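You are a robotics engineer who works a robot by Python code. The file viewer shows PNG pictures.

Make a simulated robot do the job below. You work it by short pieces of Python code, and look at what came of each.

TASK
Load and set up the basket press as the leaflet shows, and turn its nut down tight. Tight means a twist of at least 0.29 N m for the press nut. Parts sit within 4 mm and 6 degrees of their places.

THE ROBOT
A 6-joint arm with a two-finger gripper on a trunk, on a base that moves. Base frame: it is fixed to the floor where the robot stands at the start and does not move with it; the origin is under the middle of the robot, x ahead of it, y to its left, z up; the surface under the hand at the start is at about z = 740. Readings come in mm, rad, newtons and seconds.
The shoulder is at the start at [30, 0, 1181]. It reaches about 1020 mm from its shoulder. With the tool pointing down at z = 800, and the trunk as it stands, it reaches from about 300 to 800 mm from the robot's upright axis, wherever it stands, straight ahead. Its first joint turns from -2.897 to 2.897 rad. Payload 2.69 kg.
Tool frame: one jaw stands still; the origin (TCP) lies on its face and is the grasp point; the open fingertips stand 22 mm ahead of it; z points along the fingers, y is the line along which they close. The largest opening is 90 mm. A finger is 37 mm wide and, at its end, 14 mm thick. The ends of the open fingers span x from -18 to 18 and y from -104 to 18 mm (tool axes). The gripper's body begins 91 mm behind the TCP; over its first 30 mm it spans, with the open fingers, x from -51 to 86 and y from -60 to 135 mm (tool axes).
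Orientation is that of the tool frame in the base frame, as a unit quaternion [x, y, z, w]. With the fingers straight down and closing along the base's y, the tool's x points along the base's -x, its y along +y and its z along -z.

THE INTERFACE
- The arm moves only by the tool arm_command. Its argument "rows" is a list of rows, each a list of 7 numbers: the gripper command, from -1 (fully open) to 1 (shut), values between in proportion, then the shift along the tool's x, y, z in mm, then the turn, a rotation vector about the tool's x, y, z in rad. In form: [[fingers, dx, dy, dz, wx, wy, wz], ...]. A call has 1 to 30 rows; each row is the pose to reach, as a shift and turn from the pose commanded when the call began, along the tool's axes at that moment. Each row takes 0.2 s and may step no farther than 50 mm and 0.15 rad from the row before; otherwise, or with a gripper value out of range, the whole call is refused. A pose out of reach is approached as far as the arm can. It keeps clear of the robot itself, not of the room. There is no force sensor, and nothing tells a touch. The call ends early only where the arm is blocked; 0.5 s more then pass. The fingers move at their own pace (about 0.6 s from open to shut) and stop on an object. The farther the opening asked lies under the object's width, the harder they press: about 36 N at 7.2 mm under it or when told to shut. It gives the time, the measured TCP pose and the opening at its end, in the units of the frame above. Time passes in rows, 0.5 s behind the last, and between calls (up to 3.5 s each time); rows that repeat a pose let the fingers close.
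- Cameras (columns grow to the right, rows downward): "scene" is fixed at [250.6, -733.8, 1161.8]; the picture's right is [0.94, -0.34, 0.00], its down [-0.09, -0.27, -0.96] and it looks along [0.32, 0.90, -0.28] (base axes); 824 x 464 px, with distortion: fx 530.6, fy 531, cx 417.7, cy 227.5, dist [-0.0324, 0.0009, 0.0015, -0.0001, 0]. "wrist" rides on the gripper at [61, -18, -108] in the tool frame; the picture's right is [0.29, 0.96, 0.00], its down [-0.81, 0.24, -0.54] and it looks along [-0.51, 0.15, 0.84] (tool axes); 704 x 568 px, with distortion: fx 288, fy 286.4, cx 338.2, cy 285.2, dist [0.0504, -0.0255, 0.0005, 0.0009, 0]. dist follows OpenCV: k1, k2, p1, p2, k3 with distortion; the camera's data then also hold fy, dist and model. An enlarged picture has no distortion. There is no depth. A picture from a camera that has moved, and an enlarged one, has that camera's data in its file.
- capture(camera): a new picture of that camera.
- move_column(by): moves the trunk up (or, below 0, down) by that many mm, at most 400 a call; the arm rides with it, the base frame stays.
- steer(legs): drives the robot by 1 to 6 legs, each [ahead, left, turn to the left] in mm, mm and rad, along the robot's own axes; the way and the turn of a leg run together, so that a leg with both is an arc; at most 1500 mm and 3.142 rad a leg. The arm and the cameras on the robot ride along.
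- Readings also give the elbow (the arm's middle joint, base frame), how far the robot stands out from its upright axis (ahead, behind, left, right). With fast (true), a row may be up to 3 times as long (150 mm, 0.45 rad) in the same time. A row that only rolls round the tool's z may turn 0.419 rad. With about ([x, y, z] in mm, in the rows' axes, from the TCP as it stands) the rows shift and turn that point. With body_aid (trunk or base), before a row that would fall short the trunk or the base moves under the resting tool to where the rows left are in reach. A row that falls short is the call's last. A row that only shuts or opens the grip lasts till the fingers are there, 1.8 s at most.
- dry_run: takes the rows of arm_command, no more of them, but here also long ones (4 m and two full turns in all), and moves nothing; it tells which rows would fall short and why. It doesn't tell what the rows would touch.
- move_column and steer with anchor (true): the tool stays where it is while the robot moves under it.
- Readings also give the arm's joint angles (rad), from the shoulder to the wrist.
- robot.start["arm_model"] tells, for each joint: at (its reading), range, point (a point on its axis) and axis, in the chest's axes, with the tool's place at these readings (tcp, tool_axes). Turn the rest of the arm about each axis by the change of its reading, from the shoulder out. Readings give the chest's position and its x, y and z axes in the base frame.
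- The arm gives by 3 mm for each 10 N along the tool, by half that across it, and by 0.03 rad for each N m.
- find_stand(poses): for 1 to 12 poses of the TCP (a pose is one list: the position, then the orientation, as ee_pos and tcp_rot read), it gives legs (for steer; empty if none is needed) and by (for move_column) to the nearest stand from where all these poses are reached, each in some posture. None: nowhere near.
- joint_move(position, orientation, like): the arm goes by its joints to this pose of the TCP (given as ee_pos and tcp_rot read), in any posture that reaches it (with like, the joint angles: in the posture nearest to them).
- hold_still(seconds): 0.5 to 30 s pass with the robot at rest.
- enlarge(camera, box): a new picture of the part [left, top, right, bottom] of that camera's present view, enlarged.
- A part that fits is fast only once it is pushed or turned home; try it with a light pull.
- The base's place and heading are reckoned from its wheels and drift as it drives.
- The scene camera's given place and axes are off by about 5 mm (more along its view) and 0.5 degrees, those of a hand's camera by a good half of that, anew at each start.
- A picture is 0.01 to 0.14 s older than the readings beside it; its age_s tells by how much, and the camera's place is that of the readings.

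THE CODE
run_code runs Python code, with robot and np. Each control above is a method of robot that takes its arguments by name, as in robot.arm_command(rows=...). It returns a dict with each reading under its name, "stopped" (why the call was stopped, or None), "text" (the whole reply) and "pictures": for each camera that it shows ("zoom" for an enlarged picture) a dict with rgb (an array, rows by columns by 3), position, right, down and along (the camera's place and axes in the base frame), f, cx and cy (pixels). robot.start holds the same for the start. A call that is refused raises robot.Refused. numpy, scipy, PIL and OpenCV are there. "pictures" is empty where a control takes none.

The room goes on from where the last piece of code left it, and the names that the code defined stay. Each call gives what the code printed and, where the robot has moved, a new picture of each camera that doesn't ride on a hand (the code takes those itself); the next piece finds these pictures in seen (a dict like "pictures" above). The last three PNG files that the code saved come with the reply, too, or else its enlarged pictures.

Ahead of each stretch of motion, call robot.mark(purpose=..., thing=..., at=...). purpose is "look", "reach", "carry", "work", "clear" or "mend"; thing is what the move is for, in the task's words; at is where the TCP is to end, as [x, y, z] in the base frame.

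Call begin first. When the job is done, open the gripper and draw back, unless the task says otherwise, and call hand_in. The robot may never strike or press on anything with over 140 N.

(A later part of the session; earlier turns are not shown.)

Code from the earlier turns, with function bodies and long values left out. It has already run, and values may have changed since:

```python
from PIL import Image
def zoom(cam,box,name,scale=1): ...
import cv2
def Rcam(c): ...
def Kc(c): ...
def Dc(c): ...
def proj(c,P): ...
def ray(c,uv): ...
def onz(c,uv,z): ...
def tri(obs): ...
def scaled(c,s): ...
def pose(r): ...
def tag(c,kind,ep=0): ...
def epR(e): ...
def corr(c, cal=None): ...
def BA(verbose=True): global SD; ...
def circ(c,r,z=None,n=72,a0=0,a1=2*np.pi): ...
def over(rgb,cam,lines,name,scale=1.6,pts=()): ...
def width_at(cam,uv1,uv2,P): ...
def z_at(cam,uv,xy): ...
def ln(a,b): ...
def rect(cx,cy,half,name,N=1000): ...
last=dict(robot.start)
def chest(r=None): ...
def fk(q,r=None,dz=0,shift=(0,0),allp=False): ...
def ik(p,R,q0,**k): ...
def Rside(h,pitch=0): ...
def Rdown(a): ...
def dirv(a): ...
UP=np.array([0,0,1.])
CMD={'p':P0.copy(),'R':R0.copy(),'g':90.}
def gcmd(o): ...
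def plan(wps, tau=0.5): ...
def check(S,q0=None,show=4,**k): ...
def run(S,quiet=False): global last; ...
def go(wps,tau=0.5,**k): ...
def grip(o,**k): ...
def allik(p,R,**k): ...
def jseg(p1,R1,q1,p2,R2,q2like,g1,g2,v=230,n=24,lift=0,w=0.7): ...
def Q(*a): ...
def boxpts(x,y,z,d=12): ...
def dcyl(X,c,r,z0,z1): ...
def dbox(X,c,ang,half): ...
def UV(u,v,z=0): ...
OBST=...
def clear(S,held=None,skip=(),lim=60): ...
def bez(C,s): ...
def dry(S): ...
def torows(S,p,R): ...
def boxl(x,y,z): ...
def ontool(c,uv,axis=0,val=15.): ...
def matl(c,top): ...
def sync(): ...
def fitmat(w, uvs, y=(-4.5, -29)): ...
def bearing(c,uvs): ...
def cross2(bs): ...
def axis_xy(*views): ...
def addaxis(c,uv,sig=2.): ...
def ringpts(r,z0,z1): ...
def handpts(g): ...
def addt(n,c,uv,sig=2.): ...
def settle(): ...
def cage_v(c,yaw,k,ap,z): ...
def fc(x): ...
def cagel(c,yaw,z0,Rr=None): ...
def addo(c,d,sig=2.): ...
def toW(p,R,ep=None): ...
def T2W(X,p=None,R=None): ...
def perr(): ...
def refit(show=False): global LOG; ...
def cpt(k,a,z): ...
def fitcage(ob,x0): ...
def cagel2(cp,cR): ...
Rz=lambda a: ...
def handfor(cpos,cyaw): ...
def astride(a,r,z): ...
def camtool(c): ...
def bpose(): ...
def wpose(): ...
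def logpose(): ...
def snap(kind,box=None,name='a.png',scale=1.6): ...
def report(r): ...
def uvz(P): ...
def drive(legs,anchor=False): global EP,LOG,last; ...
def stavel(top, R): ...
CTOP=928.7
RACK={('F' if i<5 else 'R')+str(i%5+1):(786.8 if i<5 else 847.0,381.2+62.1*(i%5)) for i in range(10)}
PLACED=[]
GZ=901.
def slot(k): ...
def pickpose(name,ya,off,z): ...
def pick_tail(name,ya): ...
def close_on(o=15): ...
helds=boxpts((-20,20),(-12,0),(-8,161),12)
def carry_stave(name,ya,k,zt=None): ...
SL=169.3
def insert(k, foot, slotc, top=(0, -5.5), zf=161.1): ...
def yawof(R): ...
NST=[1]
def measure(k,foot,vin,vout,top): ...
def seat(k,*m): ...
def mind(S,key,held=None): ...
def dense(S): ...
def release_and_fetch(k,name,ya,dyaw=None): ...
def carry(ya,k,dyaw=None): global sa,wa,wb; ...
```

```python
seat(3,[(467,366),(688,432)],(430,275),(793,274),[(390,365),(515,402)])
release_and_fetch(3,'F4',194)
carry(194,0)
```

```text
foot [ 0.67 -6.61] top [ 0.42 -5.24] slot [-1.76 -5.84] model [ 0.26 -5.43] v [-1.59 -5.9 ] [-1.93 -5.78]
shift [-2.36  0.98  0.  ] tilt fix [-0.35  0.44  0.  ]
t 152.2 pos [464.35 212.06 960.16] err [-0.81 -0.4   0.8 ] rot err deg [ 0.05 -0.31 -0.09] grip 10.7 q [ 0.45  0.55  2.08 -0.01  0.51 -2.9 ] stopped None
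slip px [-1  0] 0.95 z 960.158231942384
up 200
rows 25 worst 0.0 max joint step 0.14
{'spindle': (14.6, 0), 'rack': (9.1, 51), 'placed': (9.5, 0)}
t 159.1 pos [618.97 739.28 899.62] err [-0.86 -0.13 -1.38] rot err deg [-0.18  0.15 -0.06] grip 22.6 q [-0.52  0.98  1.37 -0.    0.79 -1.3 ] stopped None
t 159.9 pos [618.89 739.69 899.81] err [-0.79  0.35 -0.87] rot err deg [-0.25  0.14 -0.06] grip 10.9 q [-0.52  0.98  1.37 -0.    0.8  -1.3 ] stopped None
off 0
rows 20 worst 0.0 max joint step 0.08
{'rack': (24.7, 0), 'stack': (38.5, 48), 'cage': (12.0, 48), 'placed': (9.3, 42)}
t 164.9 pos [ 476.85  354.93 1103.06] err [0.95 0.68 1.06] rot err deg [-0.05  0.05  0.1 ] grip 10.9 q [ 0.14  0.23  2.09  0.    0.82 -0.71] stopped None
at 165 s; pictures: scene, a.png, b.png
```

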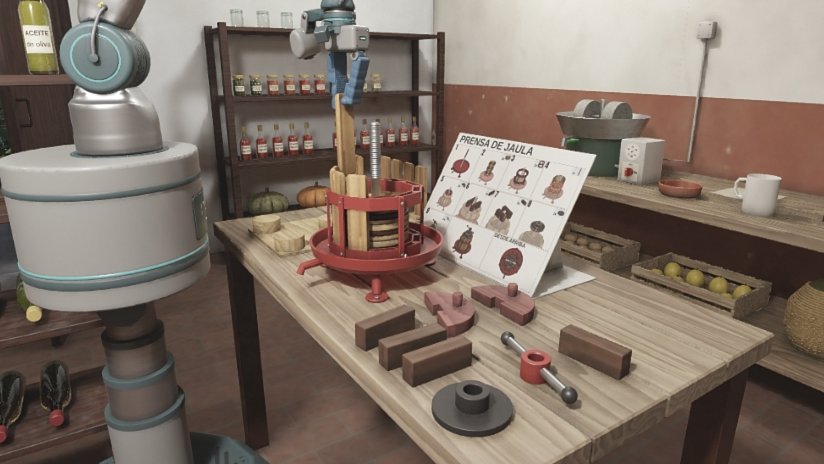

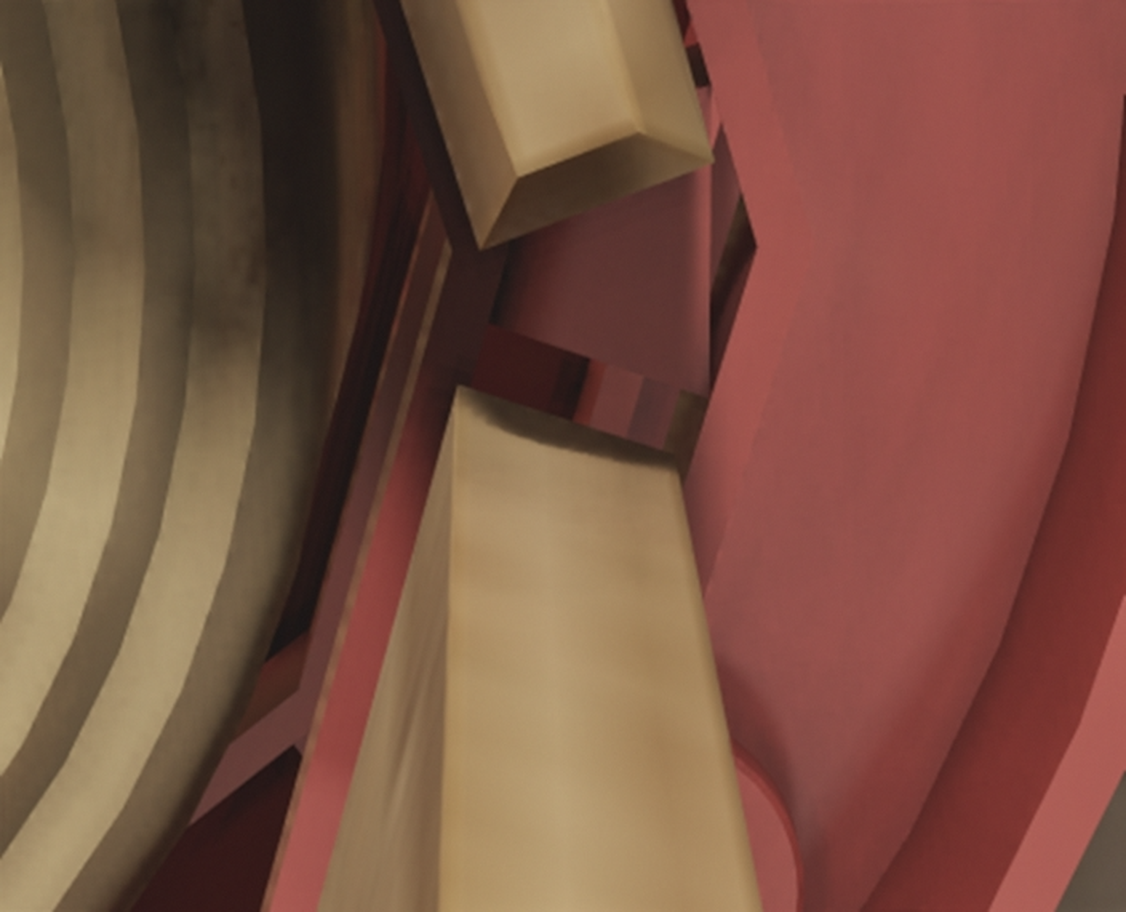

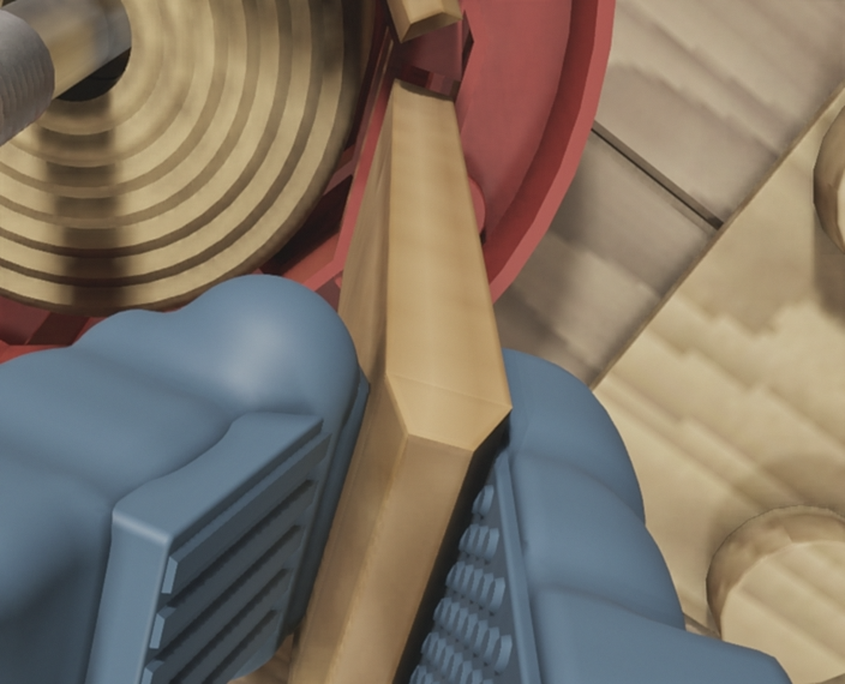

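```python
seat(0,[(456,386),(677,455)],(452,249),(814,245),[(386,372),(511,409)])
release_and_fetch(0,'F5',194)
carry(194,9)
```

```text
foot [-0.52 -6.86] top [-0.33 -5.39] slot [-0.32 -5.  ] model [ 0.96 -6.02] v [-0.22 -5.05] [-0.42 -4.95]
shift [-1.15  1.46  0.  ] tilt fix [0.44 0.31 0.  ]
t 167.5 pos [476.12 355.32 959.94] err [0.35 0.74 0.58] rot err deg [-0.06  0.02  0.03] grip 10.9 q [ 0.15  0.5   2.17  0.01  0.47 -0.73] stopped None
slip px [0 0] 0.98 z 959.9354339238407
up 50
rows 22 worst 0.0 max joint step 0.11
{'spindle': (12.9, 0), 'rack': (7.3, 42), 'placed': (7.4, 0)}
t 173.8 pos [604.53 799.95 900.9 ] err [-0.27  0.28 -0.1 ] rot err deg [-0.06 -0.1   0.1 ] grip 21.8 q [-0.6   1.01  1.28 -0.    0.84 -1.22] stopped None
t 174.6 pos [604.81 800.74 901.75] err [0.09 1.04 0.79] rot err deg [-0.08  0.11  0.12] grip 10.8 q [-0.6   1.02  1.28 -0.    0.85 -1.22] stopped None
off 0
rows 25 worst 0.0 max joint step 0.09
{'stack': (38.4, 63), 'cage': (12.0, 63), 'placed': (9.3, 57)}
t 180.7 pos [ 528.58  367.67 1102.04] err [-0.7  -0.12  0.04] rot err deg [-0.17  0.11 -0.21] grip 10.8 q [ 0.1   0.33  1.93 -0.    0.87 -0.04] stopped None
at 181 s; pictures: scene, a.png, b.png
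```

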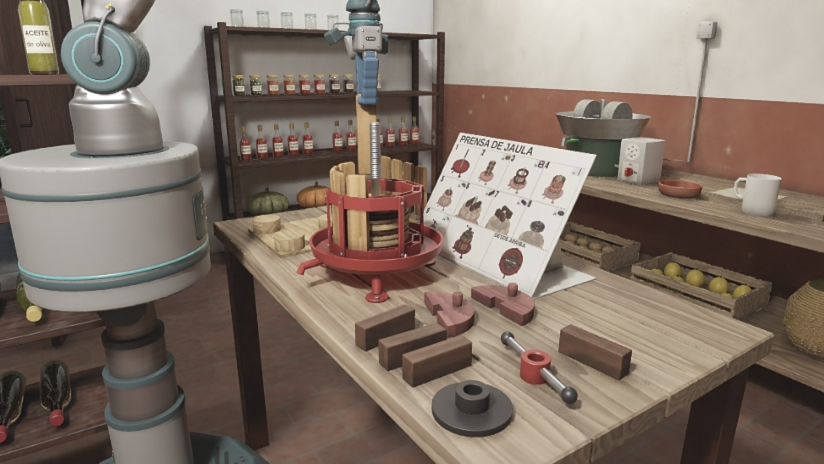

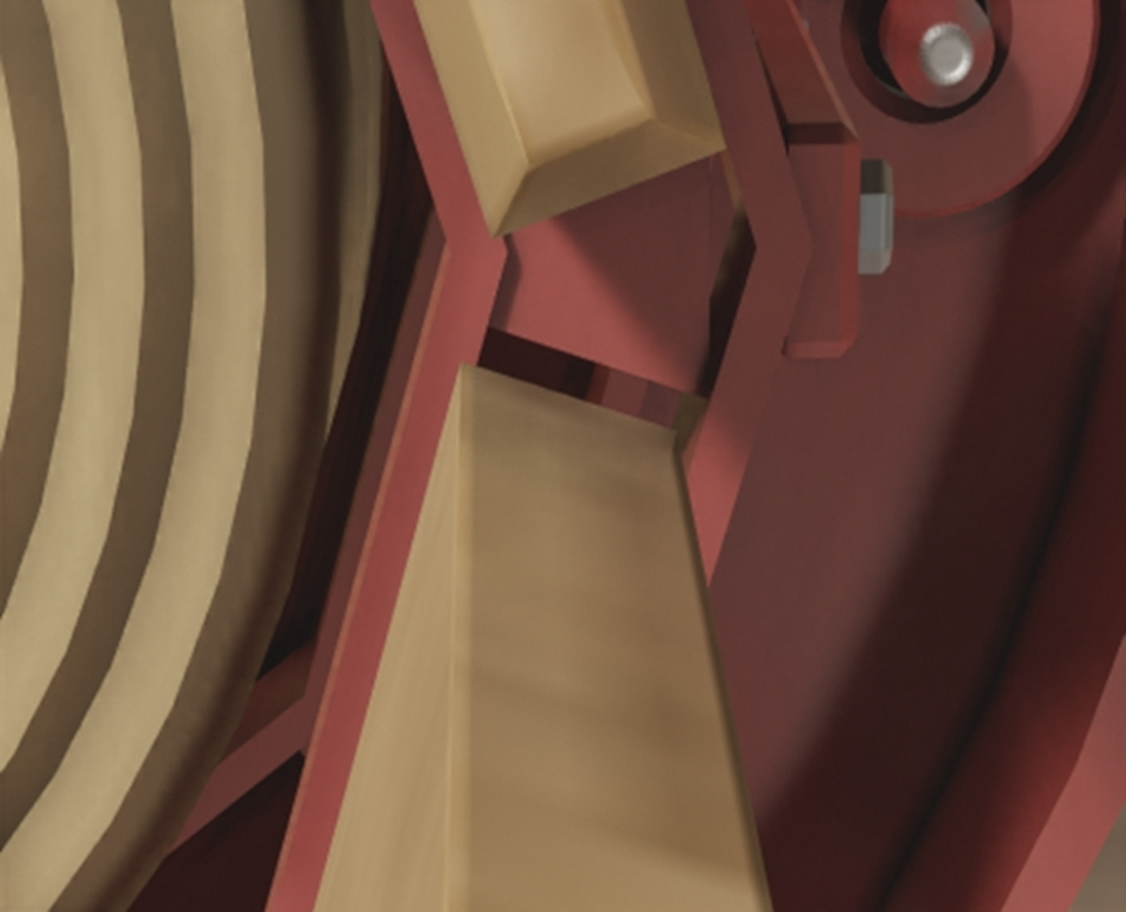

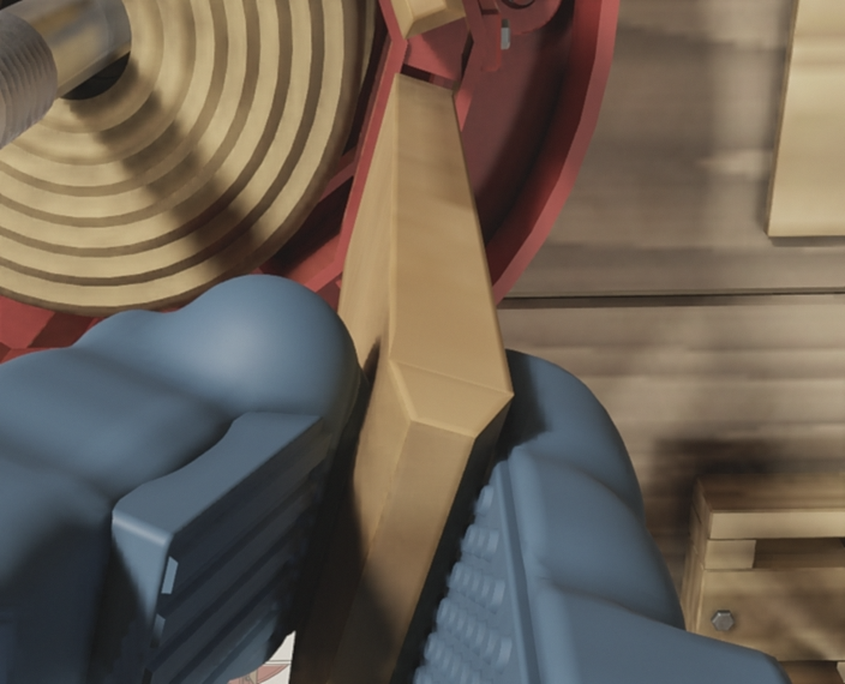

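```python
def clear(S,held=None,skip=(),lim=60):
    out={}
    for i,(p,R,g) in enumerate(S):
        H=handpts(g)
        if held is not None: H=np.r_[H,held]
        X=p+H@R.T
        for k,f in OBST.items():
            if k in skip: continue
            d=f(X)
            if k not in out or d<out[k][0]: out[k]=(round(float(d),1),i)
    print({k:v for k,v in out.items() if v[0]<lim})
    assert out['leaflet'][0]>12 and out['robot'][0]>20
    return out
seat(9,[(462,363),(680,432)],(447,247),(811,246),[(388,360),(512,395)])
release_and_fetch(9,'R1',14)
carry(14,8)
```

```text
foot [ 0.64 -6.96] top [ 0.91 -5.64] slot [-0.24 -5.28] model [-1.  -5.3] v [-0.08 -5.37] [-0.4  -5.19]
shift [1.   1.61 0.  ] tilt fix [0.57 0.01 0.  ]
t 183.2 pos [530.49 367.97 962.  ] err [0.28 0.15 2.64] rot err deg [-0.12 -0.01 -0.13] grip 10.8 q [ 0.1   0.58  2.01  0.01  0.55 -0.05] stopped None
slip px [0 0] 0.99 z 961.9980424951347
up 50
rows 20 worst 0.0 max joint step 0.17
{'spindle': (13.6, 0), 'rack': (10.1, 36), 'placed': (9.1, 0)}
t 188.9 pos [736.83 575.3  900.93] err [ 0.91 -1.06 -0.07] rot err deg [-0.05 -0.23 -0.14] grip 21.8 q [-0.23  1.09  1.11 -0.    0.93  1.55] stopped None
t 189.9 pos [736.63 575.98 899.93] err [ 0.59 -0.23 -1.1 ] rot err deg [-0.03 -0.12 -0.08] grip 11.0 q [-0.23  1.09  1.11 -0.    0.93  1.55] stopped None
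off 0
rows 17 worst 0.0 max joint step 0.15
{'rack': (23.3, 0), 'stack': (38.4, 39), 'cage': (12.0, 39), 'placed': (9.3, 33)}
t 194.4 pos [ 580.34  347.16 1102.75] err [-0.08 -0.21  0.75] rot err deg [-0.   -0.16 -0.19] grip 11.0 q [0.13 0.44 1.76 0.   0.94 0.56] stopped None
at 194 s; pictures: scene, a.png, b.png
```

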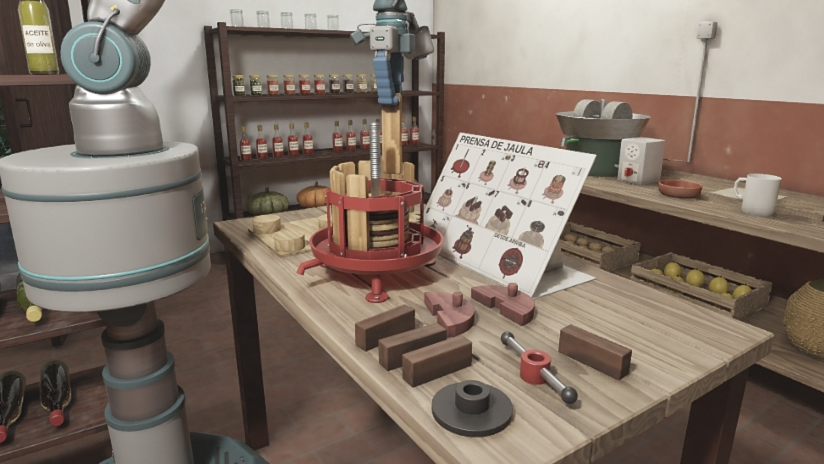

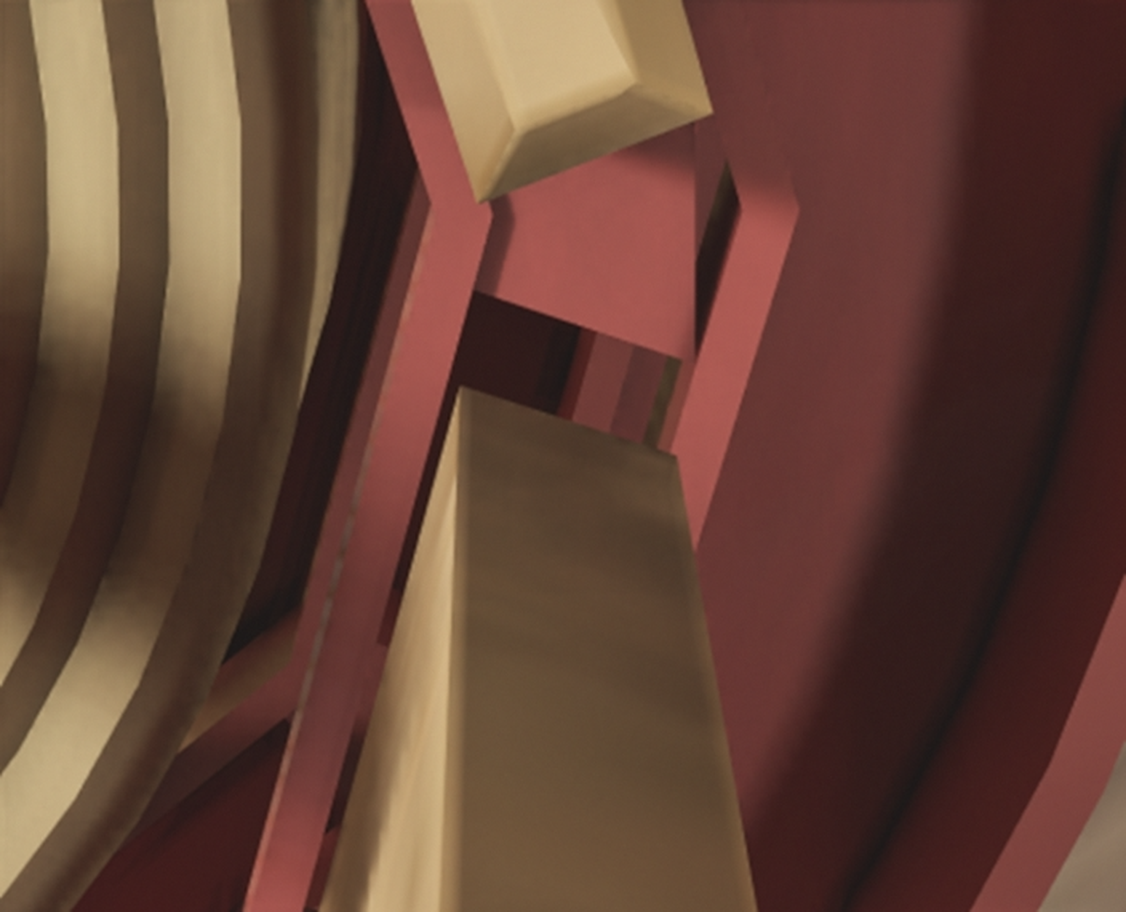

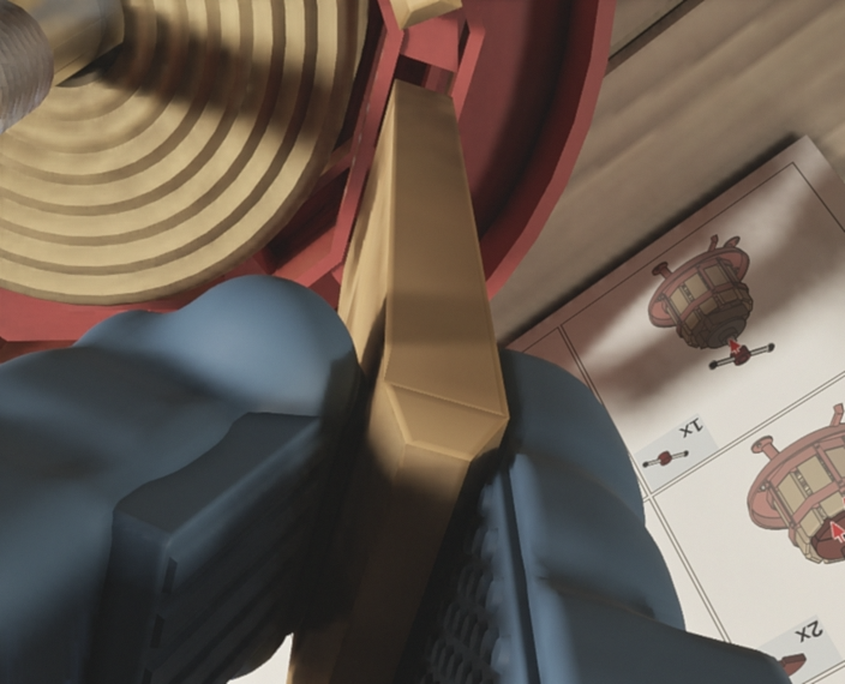

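```python
seat(8,[(461,386),(678,456)],(430,203),(798,206),[(385,380),(508,416)])
release_and_fetch(8,'R2',14)
carry(14,7)
```

```text
foot [-0.49 -6.69] top [-1.09 -5.35] slot [ 1.48 -6.68] model [ 0.42 -6.08] v [ 1.72 -6.88] [ 1.25 -6.47]
shift [-1.5   1.28  0.  ] tilt fix [ 0.24 -0.39  0.  ]
t 197.1 pos [577.79 347.59 959.26] err [ 0.02 -0.37 -0.08] rot err deg [-0.07 -0.26 -0.16] grip 11.0 q [0.13 0.65 1.86 0.01 0.62 0.55] stopped None
slip px [0 0] 0.99 z 959.2615227453275
up 50
rows 18 worst 0.0 max joint step 0.15
{'spindle': (13.4, 0), 'rack': (9.0, 30), 'placed': (9.3, 0)}
t 203.1 pos [720.06 636.06 901.58] err [-0.84 -0.55  0.58] rot err deg [ 0.12  0.03 -0.13] grip 21.9 q [-0.32  1.09  1.11  0.    0.93  1.64] stopped None
t 203.9 pos [720.16 636.49 900.42] err [-0.68 -0.14 -0.6 ] rot err deg [ 0.09  0.09 -0.06] grip 10.9 q [-0.32  1.1   1.1   0.    0.94  1.64] stopped None
off 0
rows 18 worst 0.0 max joint step 0.07
{'rack': (24.0, 0), 'stack': (38.5, 42), 'cage': (12.0, 42), 'placed': (9.3, 36)}
t 208.6 pos [ 608.19  299.92 1101.62] err [-1.6  -0.86 -0.38] rot err deg [0.02 0.13 0.23] grip 10.9 q [0.2  0.52 1.63 0.   0.99 1.11] stopped None
at 209 s; pictures: scene, a.png, b.png
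```

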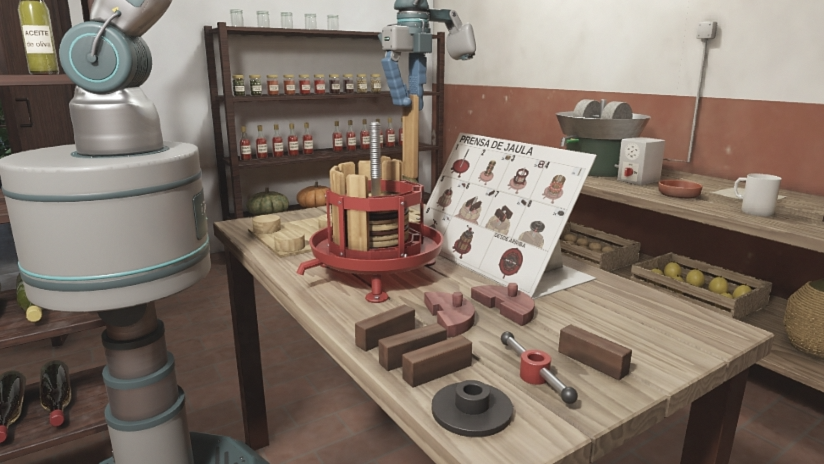

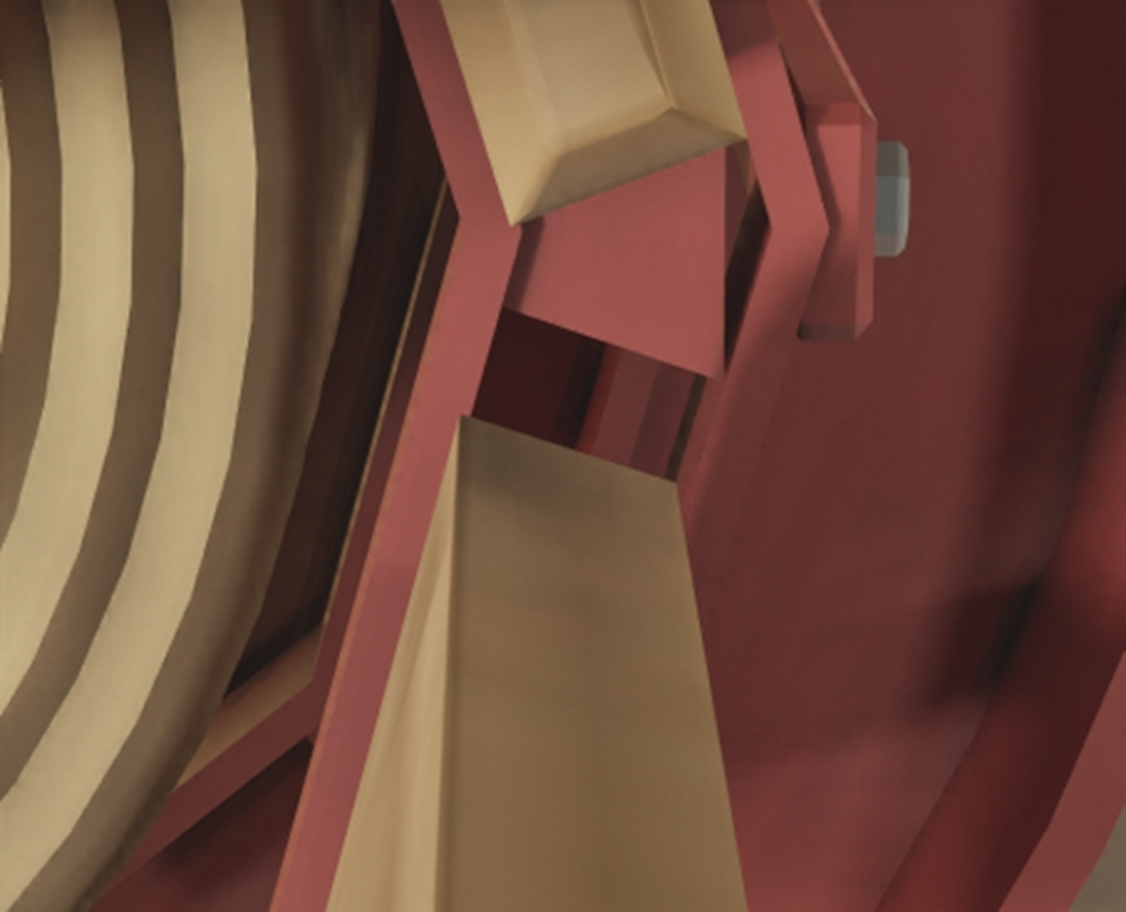

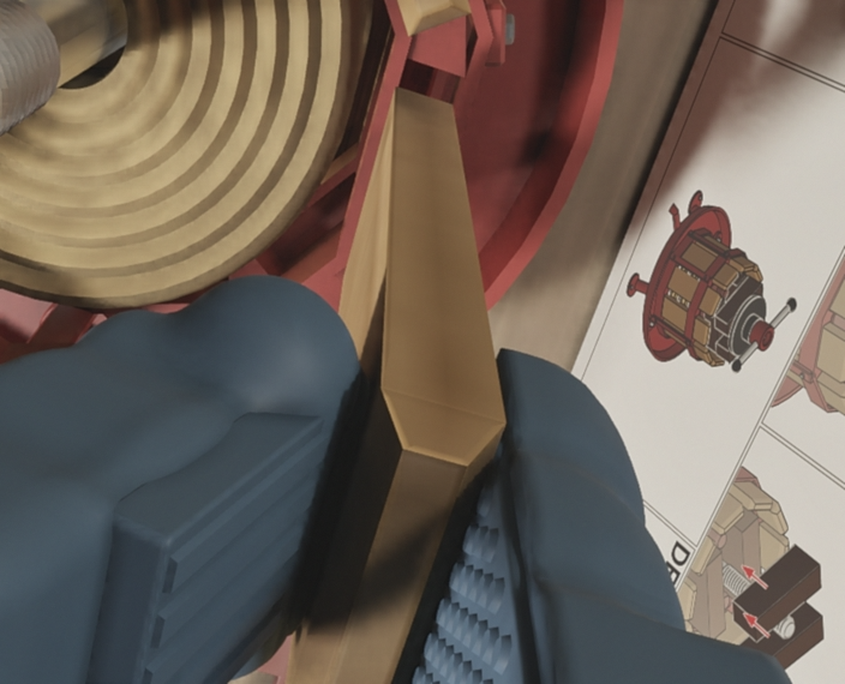

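```python
for n in RACK: RACK[n]=(RACK[n][0],RACK[n][1]-1.3)
seat(7,[(460,415),(679,483)],(460,220),(828,228),[(382,388),(504,424)])
release_and_fetch(7,'R3',14)
carry(14,6)
```

```text
foot [-1.83 -6.29] top [-1.93 -5.42] slot [ 1.14 -4.84] model [ 0.3  -3.88] v [ 1.5  -5.07] [ 0.78 -4.62]
shift [0.66 3.23 0.  ] tilt fix [ 0.03 -0.37  0.  ]
t 211.3 pos [608.99 303.27 959.99] err [-0.22 -0.67  0.66] rot err deg [-0.15  0.21  0.24] grip 10.9 q [ 0.2   0.72  1.72 -0.    0.7   1.12] stopped None
slip px [0 0] 0.97 z 959.9940533971868
up 50
rows 20 worst 0.0 max joint step 0.09
{'spindle': (13.9, 0), 'rack': (8.0, 36), 'placed': (8.7, 0)}
t 217.2 pos [706.94 696.45 901.52] err [0.74 0.84 0.52] rot err deg [-0.25  0.13 -0.32] grip 22.3 q [-0.4   1.12  1.06 -0.    0.97  1.73] stopped None
t 217.7 pos [706.14 695.3  901.39] err [-0.11 -0.38  0.41] rot err deg [ 0.2  -0.06 -0.22] grip 11.1 q [-0.4   1.11  1.07  0.    0.96  1.72] stopped None
off 0
rows 20 worst 0.0 max joint step 0.07
{'rack': (25.1, 0), 'stack': (38.6, 48), 'cage': (12.0, 48), 'placed': (8.2, 41)}
t 222.7 pos [ 605.7   244.03 1101.96] err [-0.46 -1.8  -0.04] rot err deg [-0.1  -0.01  0.08] grip 11.1 q [ 0.29  0.55  1.59 -0.    1.    1.65] stopped None
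at 223 s; pictures: scene, a.png, b.png
```

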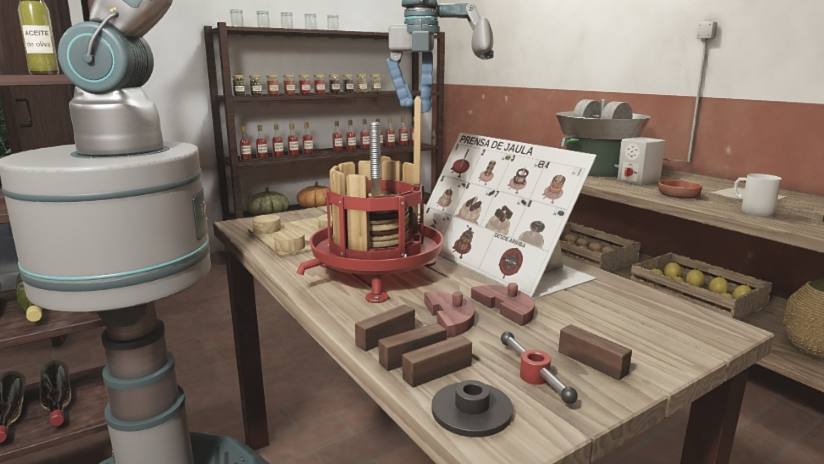

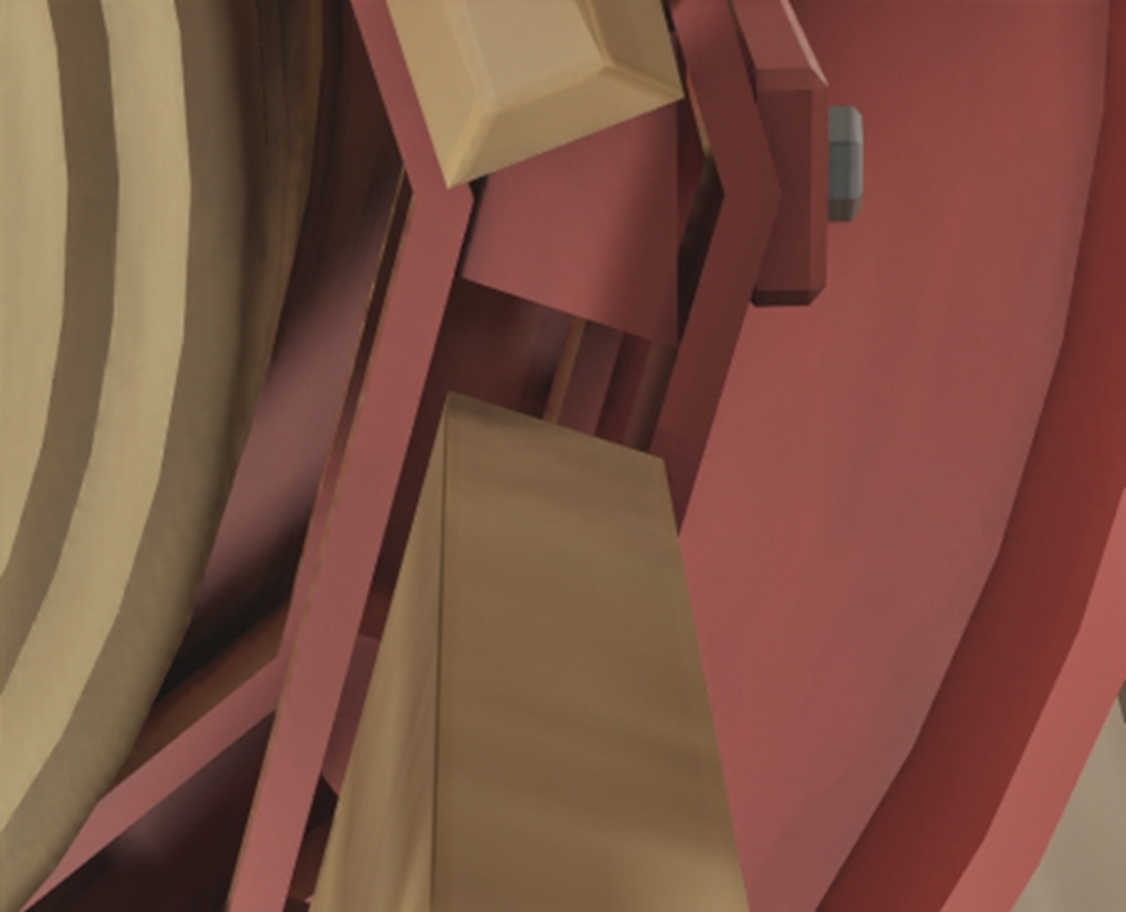

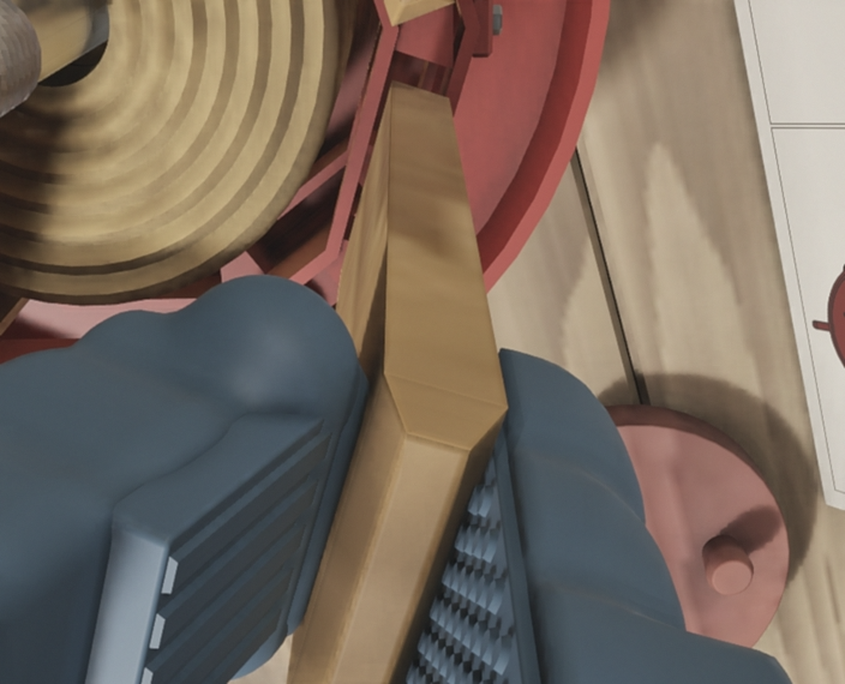

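```python
seat(6,[(447,391),(663,459)],(412,189),(780,193),[(385,373),(507,410)])
release_and_fetch(6,'R4',14)
carry(14,5)
```

```text
foot [-0.91 -7.38] top [-0.49 -5.58] slot [ 1.93 -7.87] model [ 2.12 -6.36] v [ 2.21 -8.04] [ 1.66 -7.7 ]
shift [0.59 2.82 0.  ] tilt fix [-0.05 -0.64 -0.  ]
t 225.4 pos [605.54 248.34 961.99] err [ 0.82 -0.4   2.62] rot err deg [-0.12 -0.12  0.07] grip 11.1 q [0.29 0.73 1.69 0.   0.7  1.65] stopped None
slip px [0 0] 0.98 z 961.9891361779121
up 50
rows 22 worst 0.0 max joint step 0.1
{'spindle': (11.9, 0), 'rack': (9.0, 42), 'placed': (8.1, 0)}
t 231.6 pos [690.5  755.44 901.4 ] err [-0.67 -0.42  0.4 ] rot err deg [ 0.05  0.12 -0.07] grip 21.5 q [-0.48  1.15  0.99  0.    1.    1.81] stopped None
t 232.1 pos [690.65 755.17 899.88] err [-0.55 -0.56 -1.05] rot err deg [-0.03  0.1  -0.08] grip 10.7 q [-0.49  1.15  0.99  0.    1.    1.81] stopped None
off 0
rows 23 worst 0.0 max joint step 0.08
{'spindle': (29.6, 41), 'rack': (25.7, 0), 'stack': (38.8, 57), 'cage': (12.0, 57), 'placed': (8.6, 50)}
t 237.2 pos [ 569.59  201.51 1101.92] err [-1.35 -2.   -0.08] rot err deg [ 0.06  0.11 -0.01] grip 10.7 q [0.39 0.5  1.66 0.   0.98 2.19] stopped None
at 237 s; pictures: scene, a.png, b.png
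```

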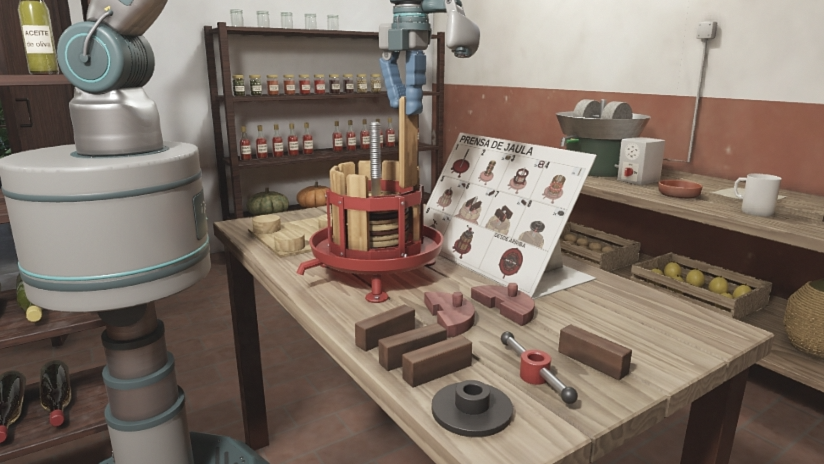

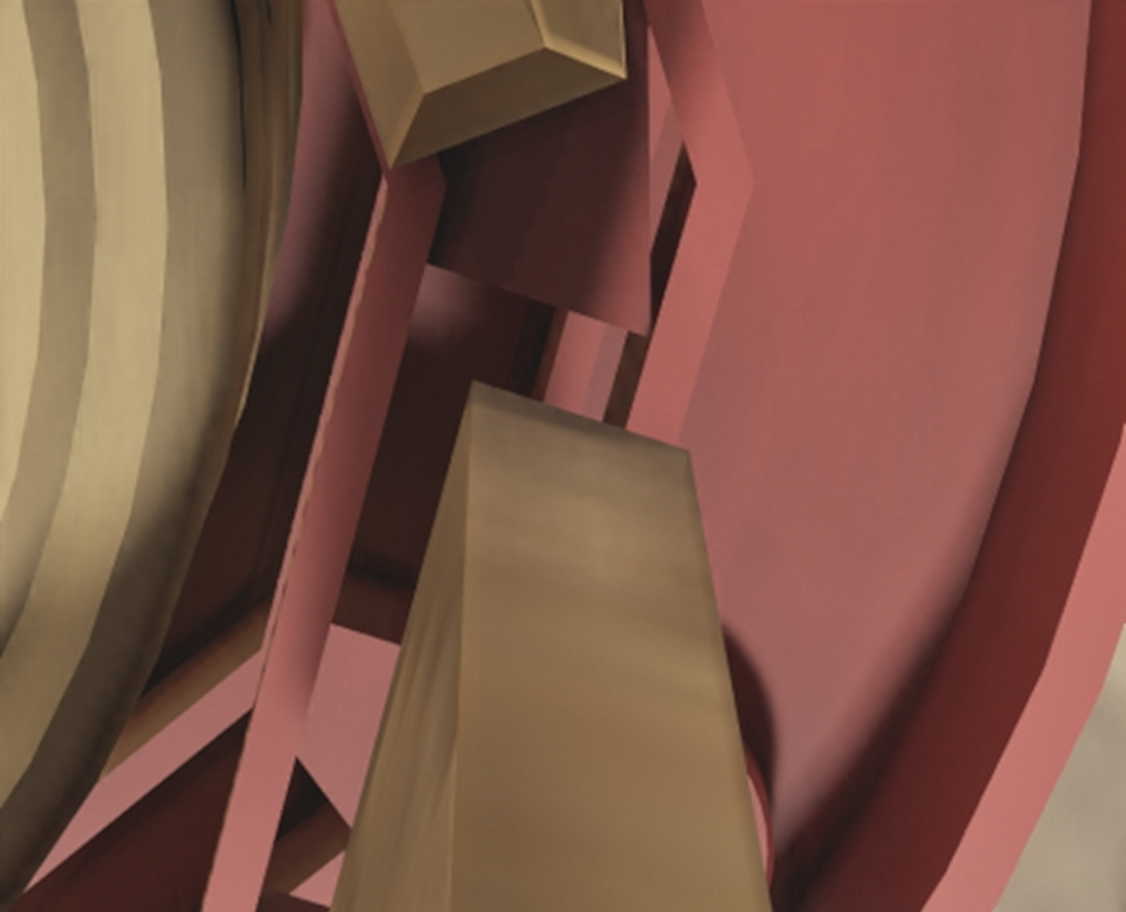

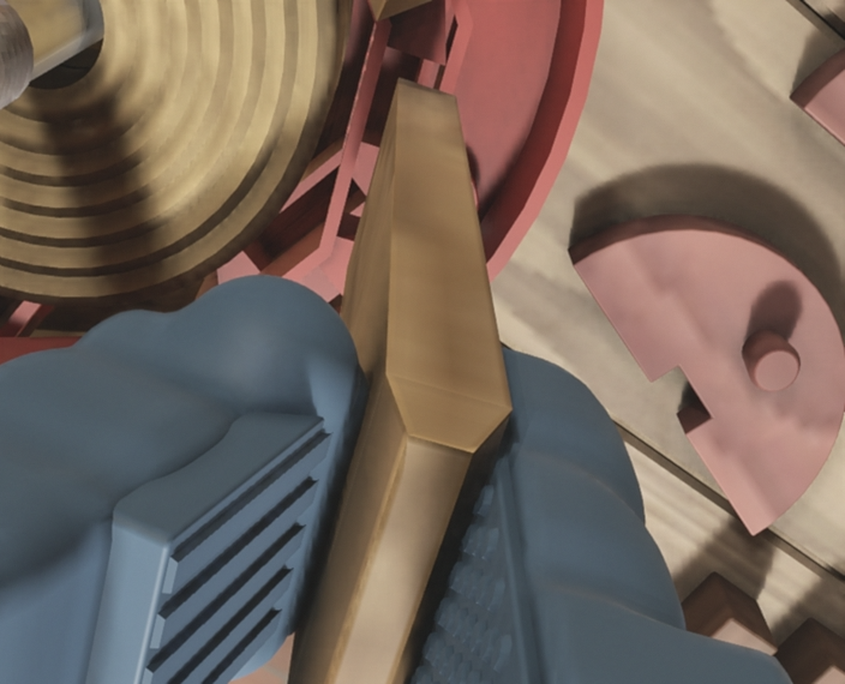

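```python
wlid=wb
seat(5,[(471,380),(689,450)],(385,180),(753,181),[(387,374),(511,411)])
release_and_fetch(5,'R5',14)
carry(14,4)
```

```text
foot [-0.05 -6.25] top [-0.51 -5.29] slot [ 2.01 -9.45] model [ 2.39 -6.66] v [ 2.21 -9.59] [ 1.81 -9.32]
shift [0.03 3.81 0.  ] tilt fix [-0.41 -0.11 -0.  ]
t 239.9 pos [570.7  206.36 960.74] err [ 0.01 -1.96  1.4 ] rot err deg [-0.04 -0.12  0.  ] grip 10.7 q [ 0.38  0.7   1.75 -0.01  0.68  2.2 ] stopped None
slip px [0 0] 0.96 z 960.7428631963835
Traceback (most recent call last):
  File "code86", line 4, in <module>
    release_and_fetch(5,'R5',14)
    ~~~~~~~~~~~~~~~~~^^^^^^^^^^^
  File "code79", line 21, in release_and_fetch
    else: raise RuntimeError('no path')
          ^^^^^^^^^^^^^^^^^^^^^^^^^^^^^
RuntimeError: no path
at 240 s; pictures: scene, 343_zoom.png
```

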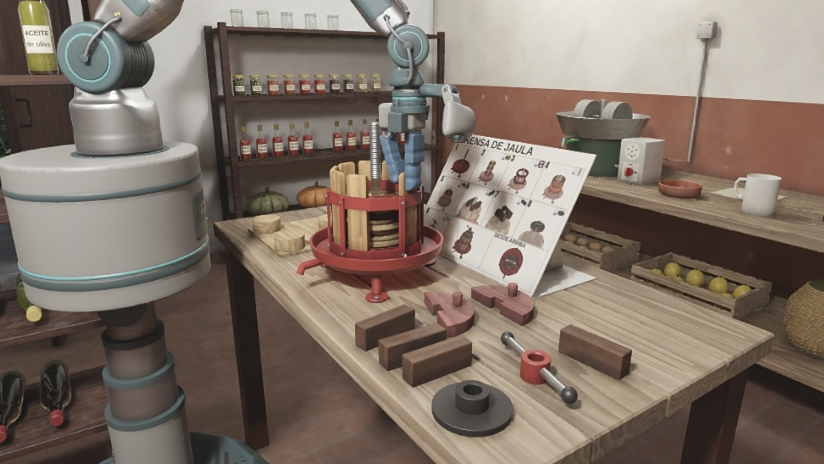

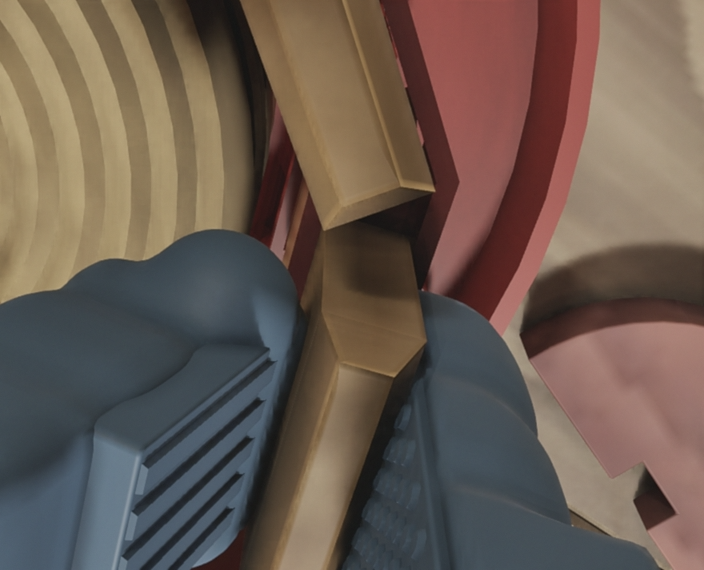

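```python
def release_and_fetch(k,name,ya,dyaw=None):
    a,c=slot(k);p0=CMD['p'].copy();R0_=CMD['R'].copy();y0=yawof(R0_)
    if dyaw is None: dyaw=(ya-y0+180)%360-180
    if k not in PLACED: PLACED.append(k)
    hov=pickpose(name,ya,4.5,945);p1=p0+dirv(a)*6+UP*48
    t=np.cross(UP,dirv(a));t=t*np.sign(t@(hov-c))
    for up in(50,80,110,140,170):
        via=p1+dirv(a)*up*.5+t*up*.5+UP*up*.8
        C=[p1,via,np.r_[(via[:2]+hov[:2])/2,1030+up*.7],hov+UP*100,hov]
        W=[(p0+dirv(a)*3+UP*3,None,22,30),(p1,None,22,150)]+[(bez(C,s),Rdown(y0+dyaw*np.clip((s-.03)/.82,0,1)),24,230) for s in np.linspace(0,1,25)[1:]]+pick_tail(name,ya)
        g=CMD['g'];CMD['g']=22;S=[(p0,R0_,22)]+plan(W,0.4);CMD['g']=g
        D=[x for x in dense(S) if x[0][2]>1020 or np.linalg.norm(x[0][:2]-p0[:2])>15]
        print(up,mind(D,'spindle'))
        if mind(D,'spindle')>17: break
    else: raise RuntimeError('no path')
    q=check(S,show=0);clear(dense(S[3:-4]),lim=40);assert abs(q[6])<2.95
    robot.mark(purpose='clear',thing='stave %d'%NST[0],at=list(map(float,p1)))
    run(S[:1],quiet=True);NST[0]+=1
    robot.mark(purpose='reach',thing='stave %d'%NST[0],at=list(map(float,pickpose(name,ya,0,GZ))))
    run(S[1:]);settle();run([(CMD['p'],CMD['R'],0)])
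    assert 9<last['grip_width']<13
    del RACK[name]
release_and_fetch(5,'R5',14)
carry(14,4)
```

```text
50 4.4450863091947355
80 13.070832262852438
110 18.01215358772838
rows 25 worst 0.0 max joint step 0.12
{'spindle': (12.3, 0), 'rack': (9.8, 51), 'placed': (7.7, 0)}
t 245.8 pos [676.37 815.42 902.07] err [ 0.22 -0.69  1.07] rot err deg [-0.09 -0.17  0.11] grip 21.6 q [-0.57  1.2   0.87 -0.    1.06  1.89] stopped None
t 246.6 pos [676.32 815.11 902.19] err [ 0.19 -0.87  1.05] rot err deg [-0.03 -0.19  0.1 ] grip 10.9 q [-0.57  1.2   0.87 -0.    1.06  1.89] stopped None
off 120
rows 26 worst 0.0 max joint step 0.09
{'spindle': (29.8, 46), 'stack': (39.0, 66), 'cage': (12.0, 66), 'placed': (7.5, 59)}
t 253.0 pos [ 517.17  188.47 1102.63] err [-0.39 -1.51  0.63] rot err deg [-0.08  0.15  0.11] grip 10.9 q [ 0.45  0.41  1.81 -0.    0.92  2.75] stopped None
at 253 s; pictures: scene, a.png, b.png
```

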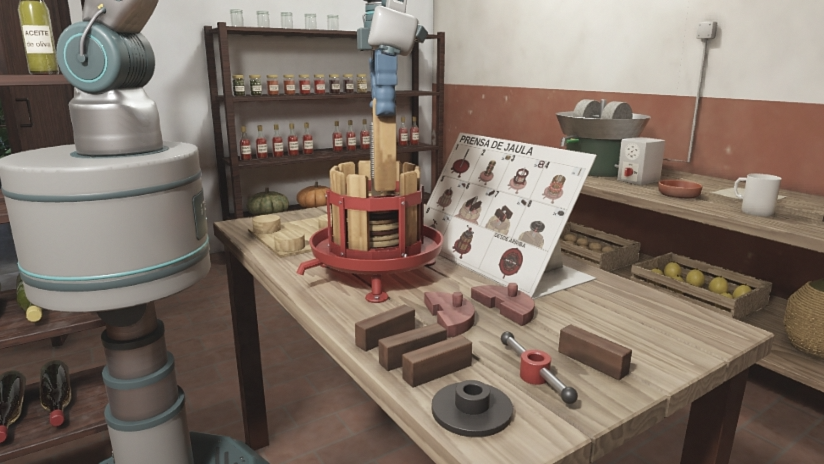

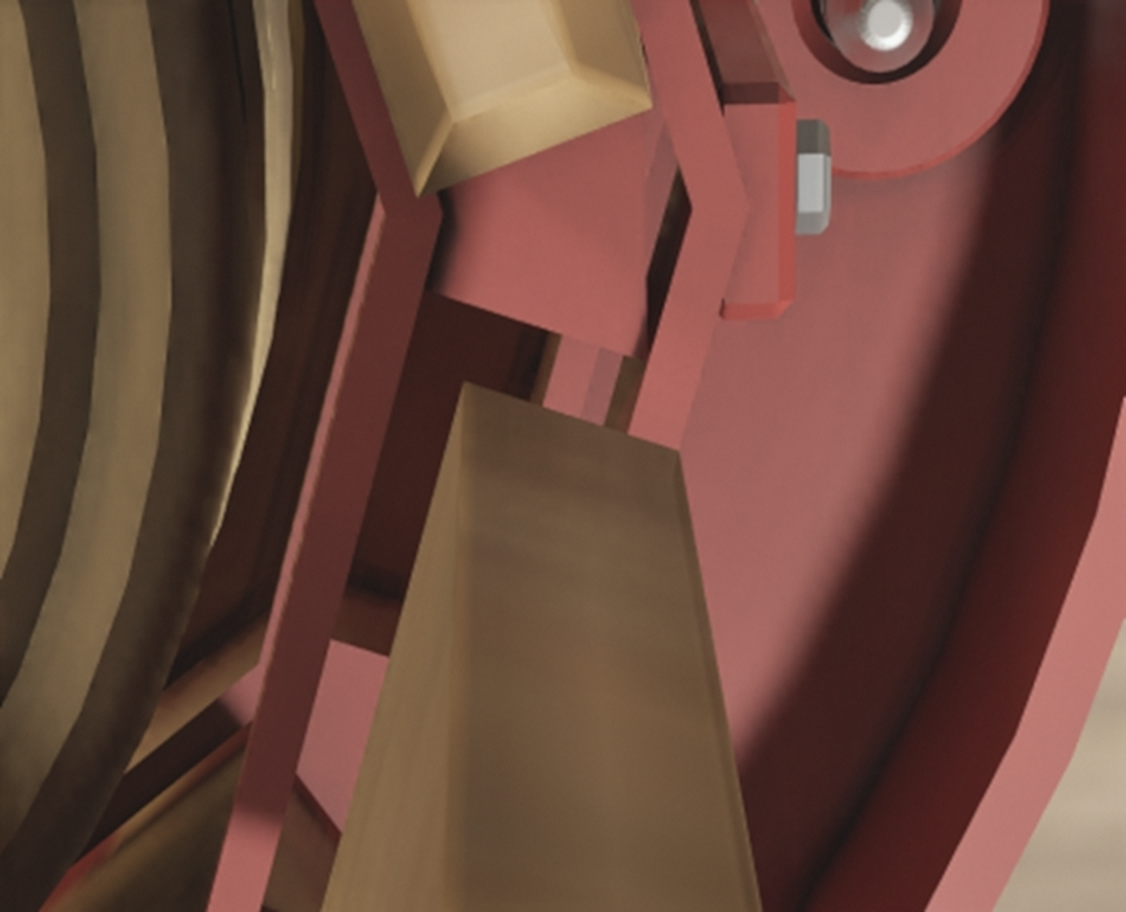

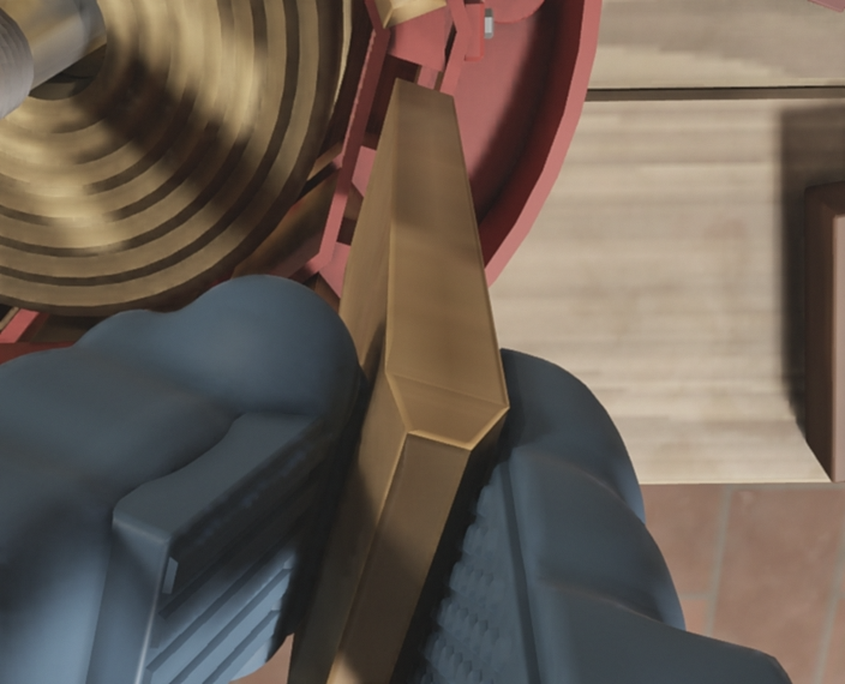

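```python
seat(4,[(465,381),(680,451)],(383,206),(749,208),[(386,372),(509,408)])
s40=snap('s',[320,70,440,190],'a.png',1.6)
sLid=snap('s',[415,272,545,345],'b.png',1.6)
```

```text
foot [-0.21 -6.61] top [-0.31 -5.5 ] slot [ 0.61 -9.2 ] model [ 0.76 -7.79] v [ 0.84 -9.34] [ 0.38 -9.06]
shift [0.99 2.53 0.  ] tilt fix [-0.35 -0.02 -0.  ]
t 255.7 pos [517.5  193.1  961.46] err [-0.91 -0.28  2.12] rot err deg [-0.18 -0.04  0.05] grip 10.9 q [ 0.44  0.63  1.9  -0.01  0.6   2.78] stopped None
slip px [0 0] 0.92 z 961.459144607337
at 256 s; pictures: scene, a.png, b.png
```

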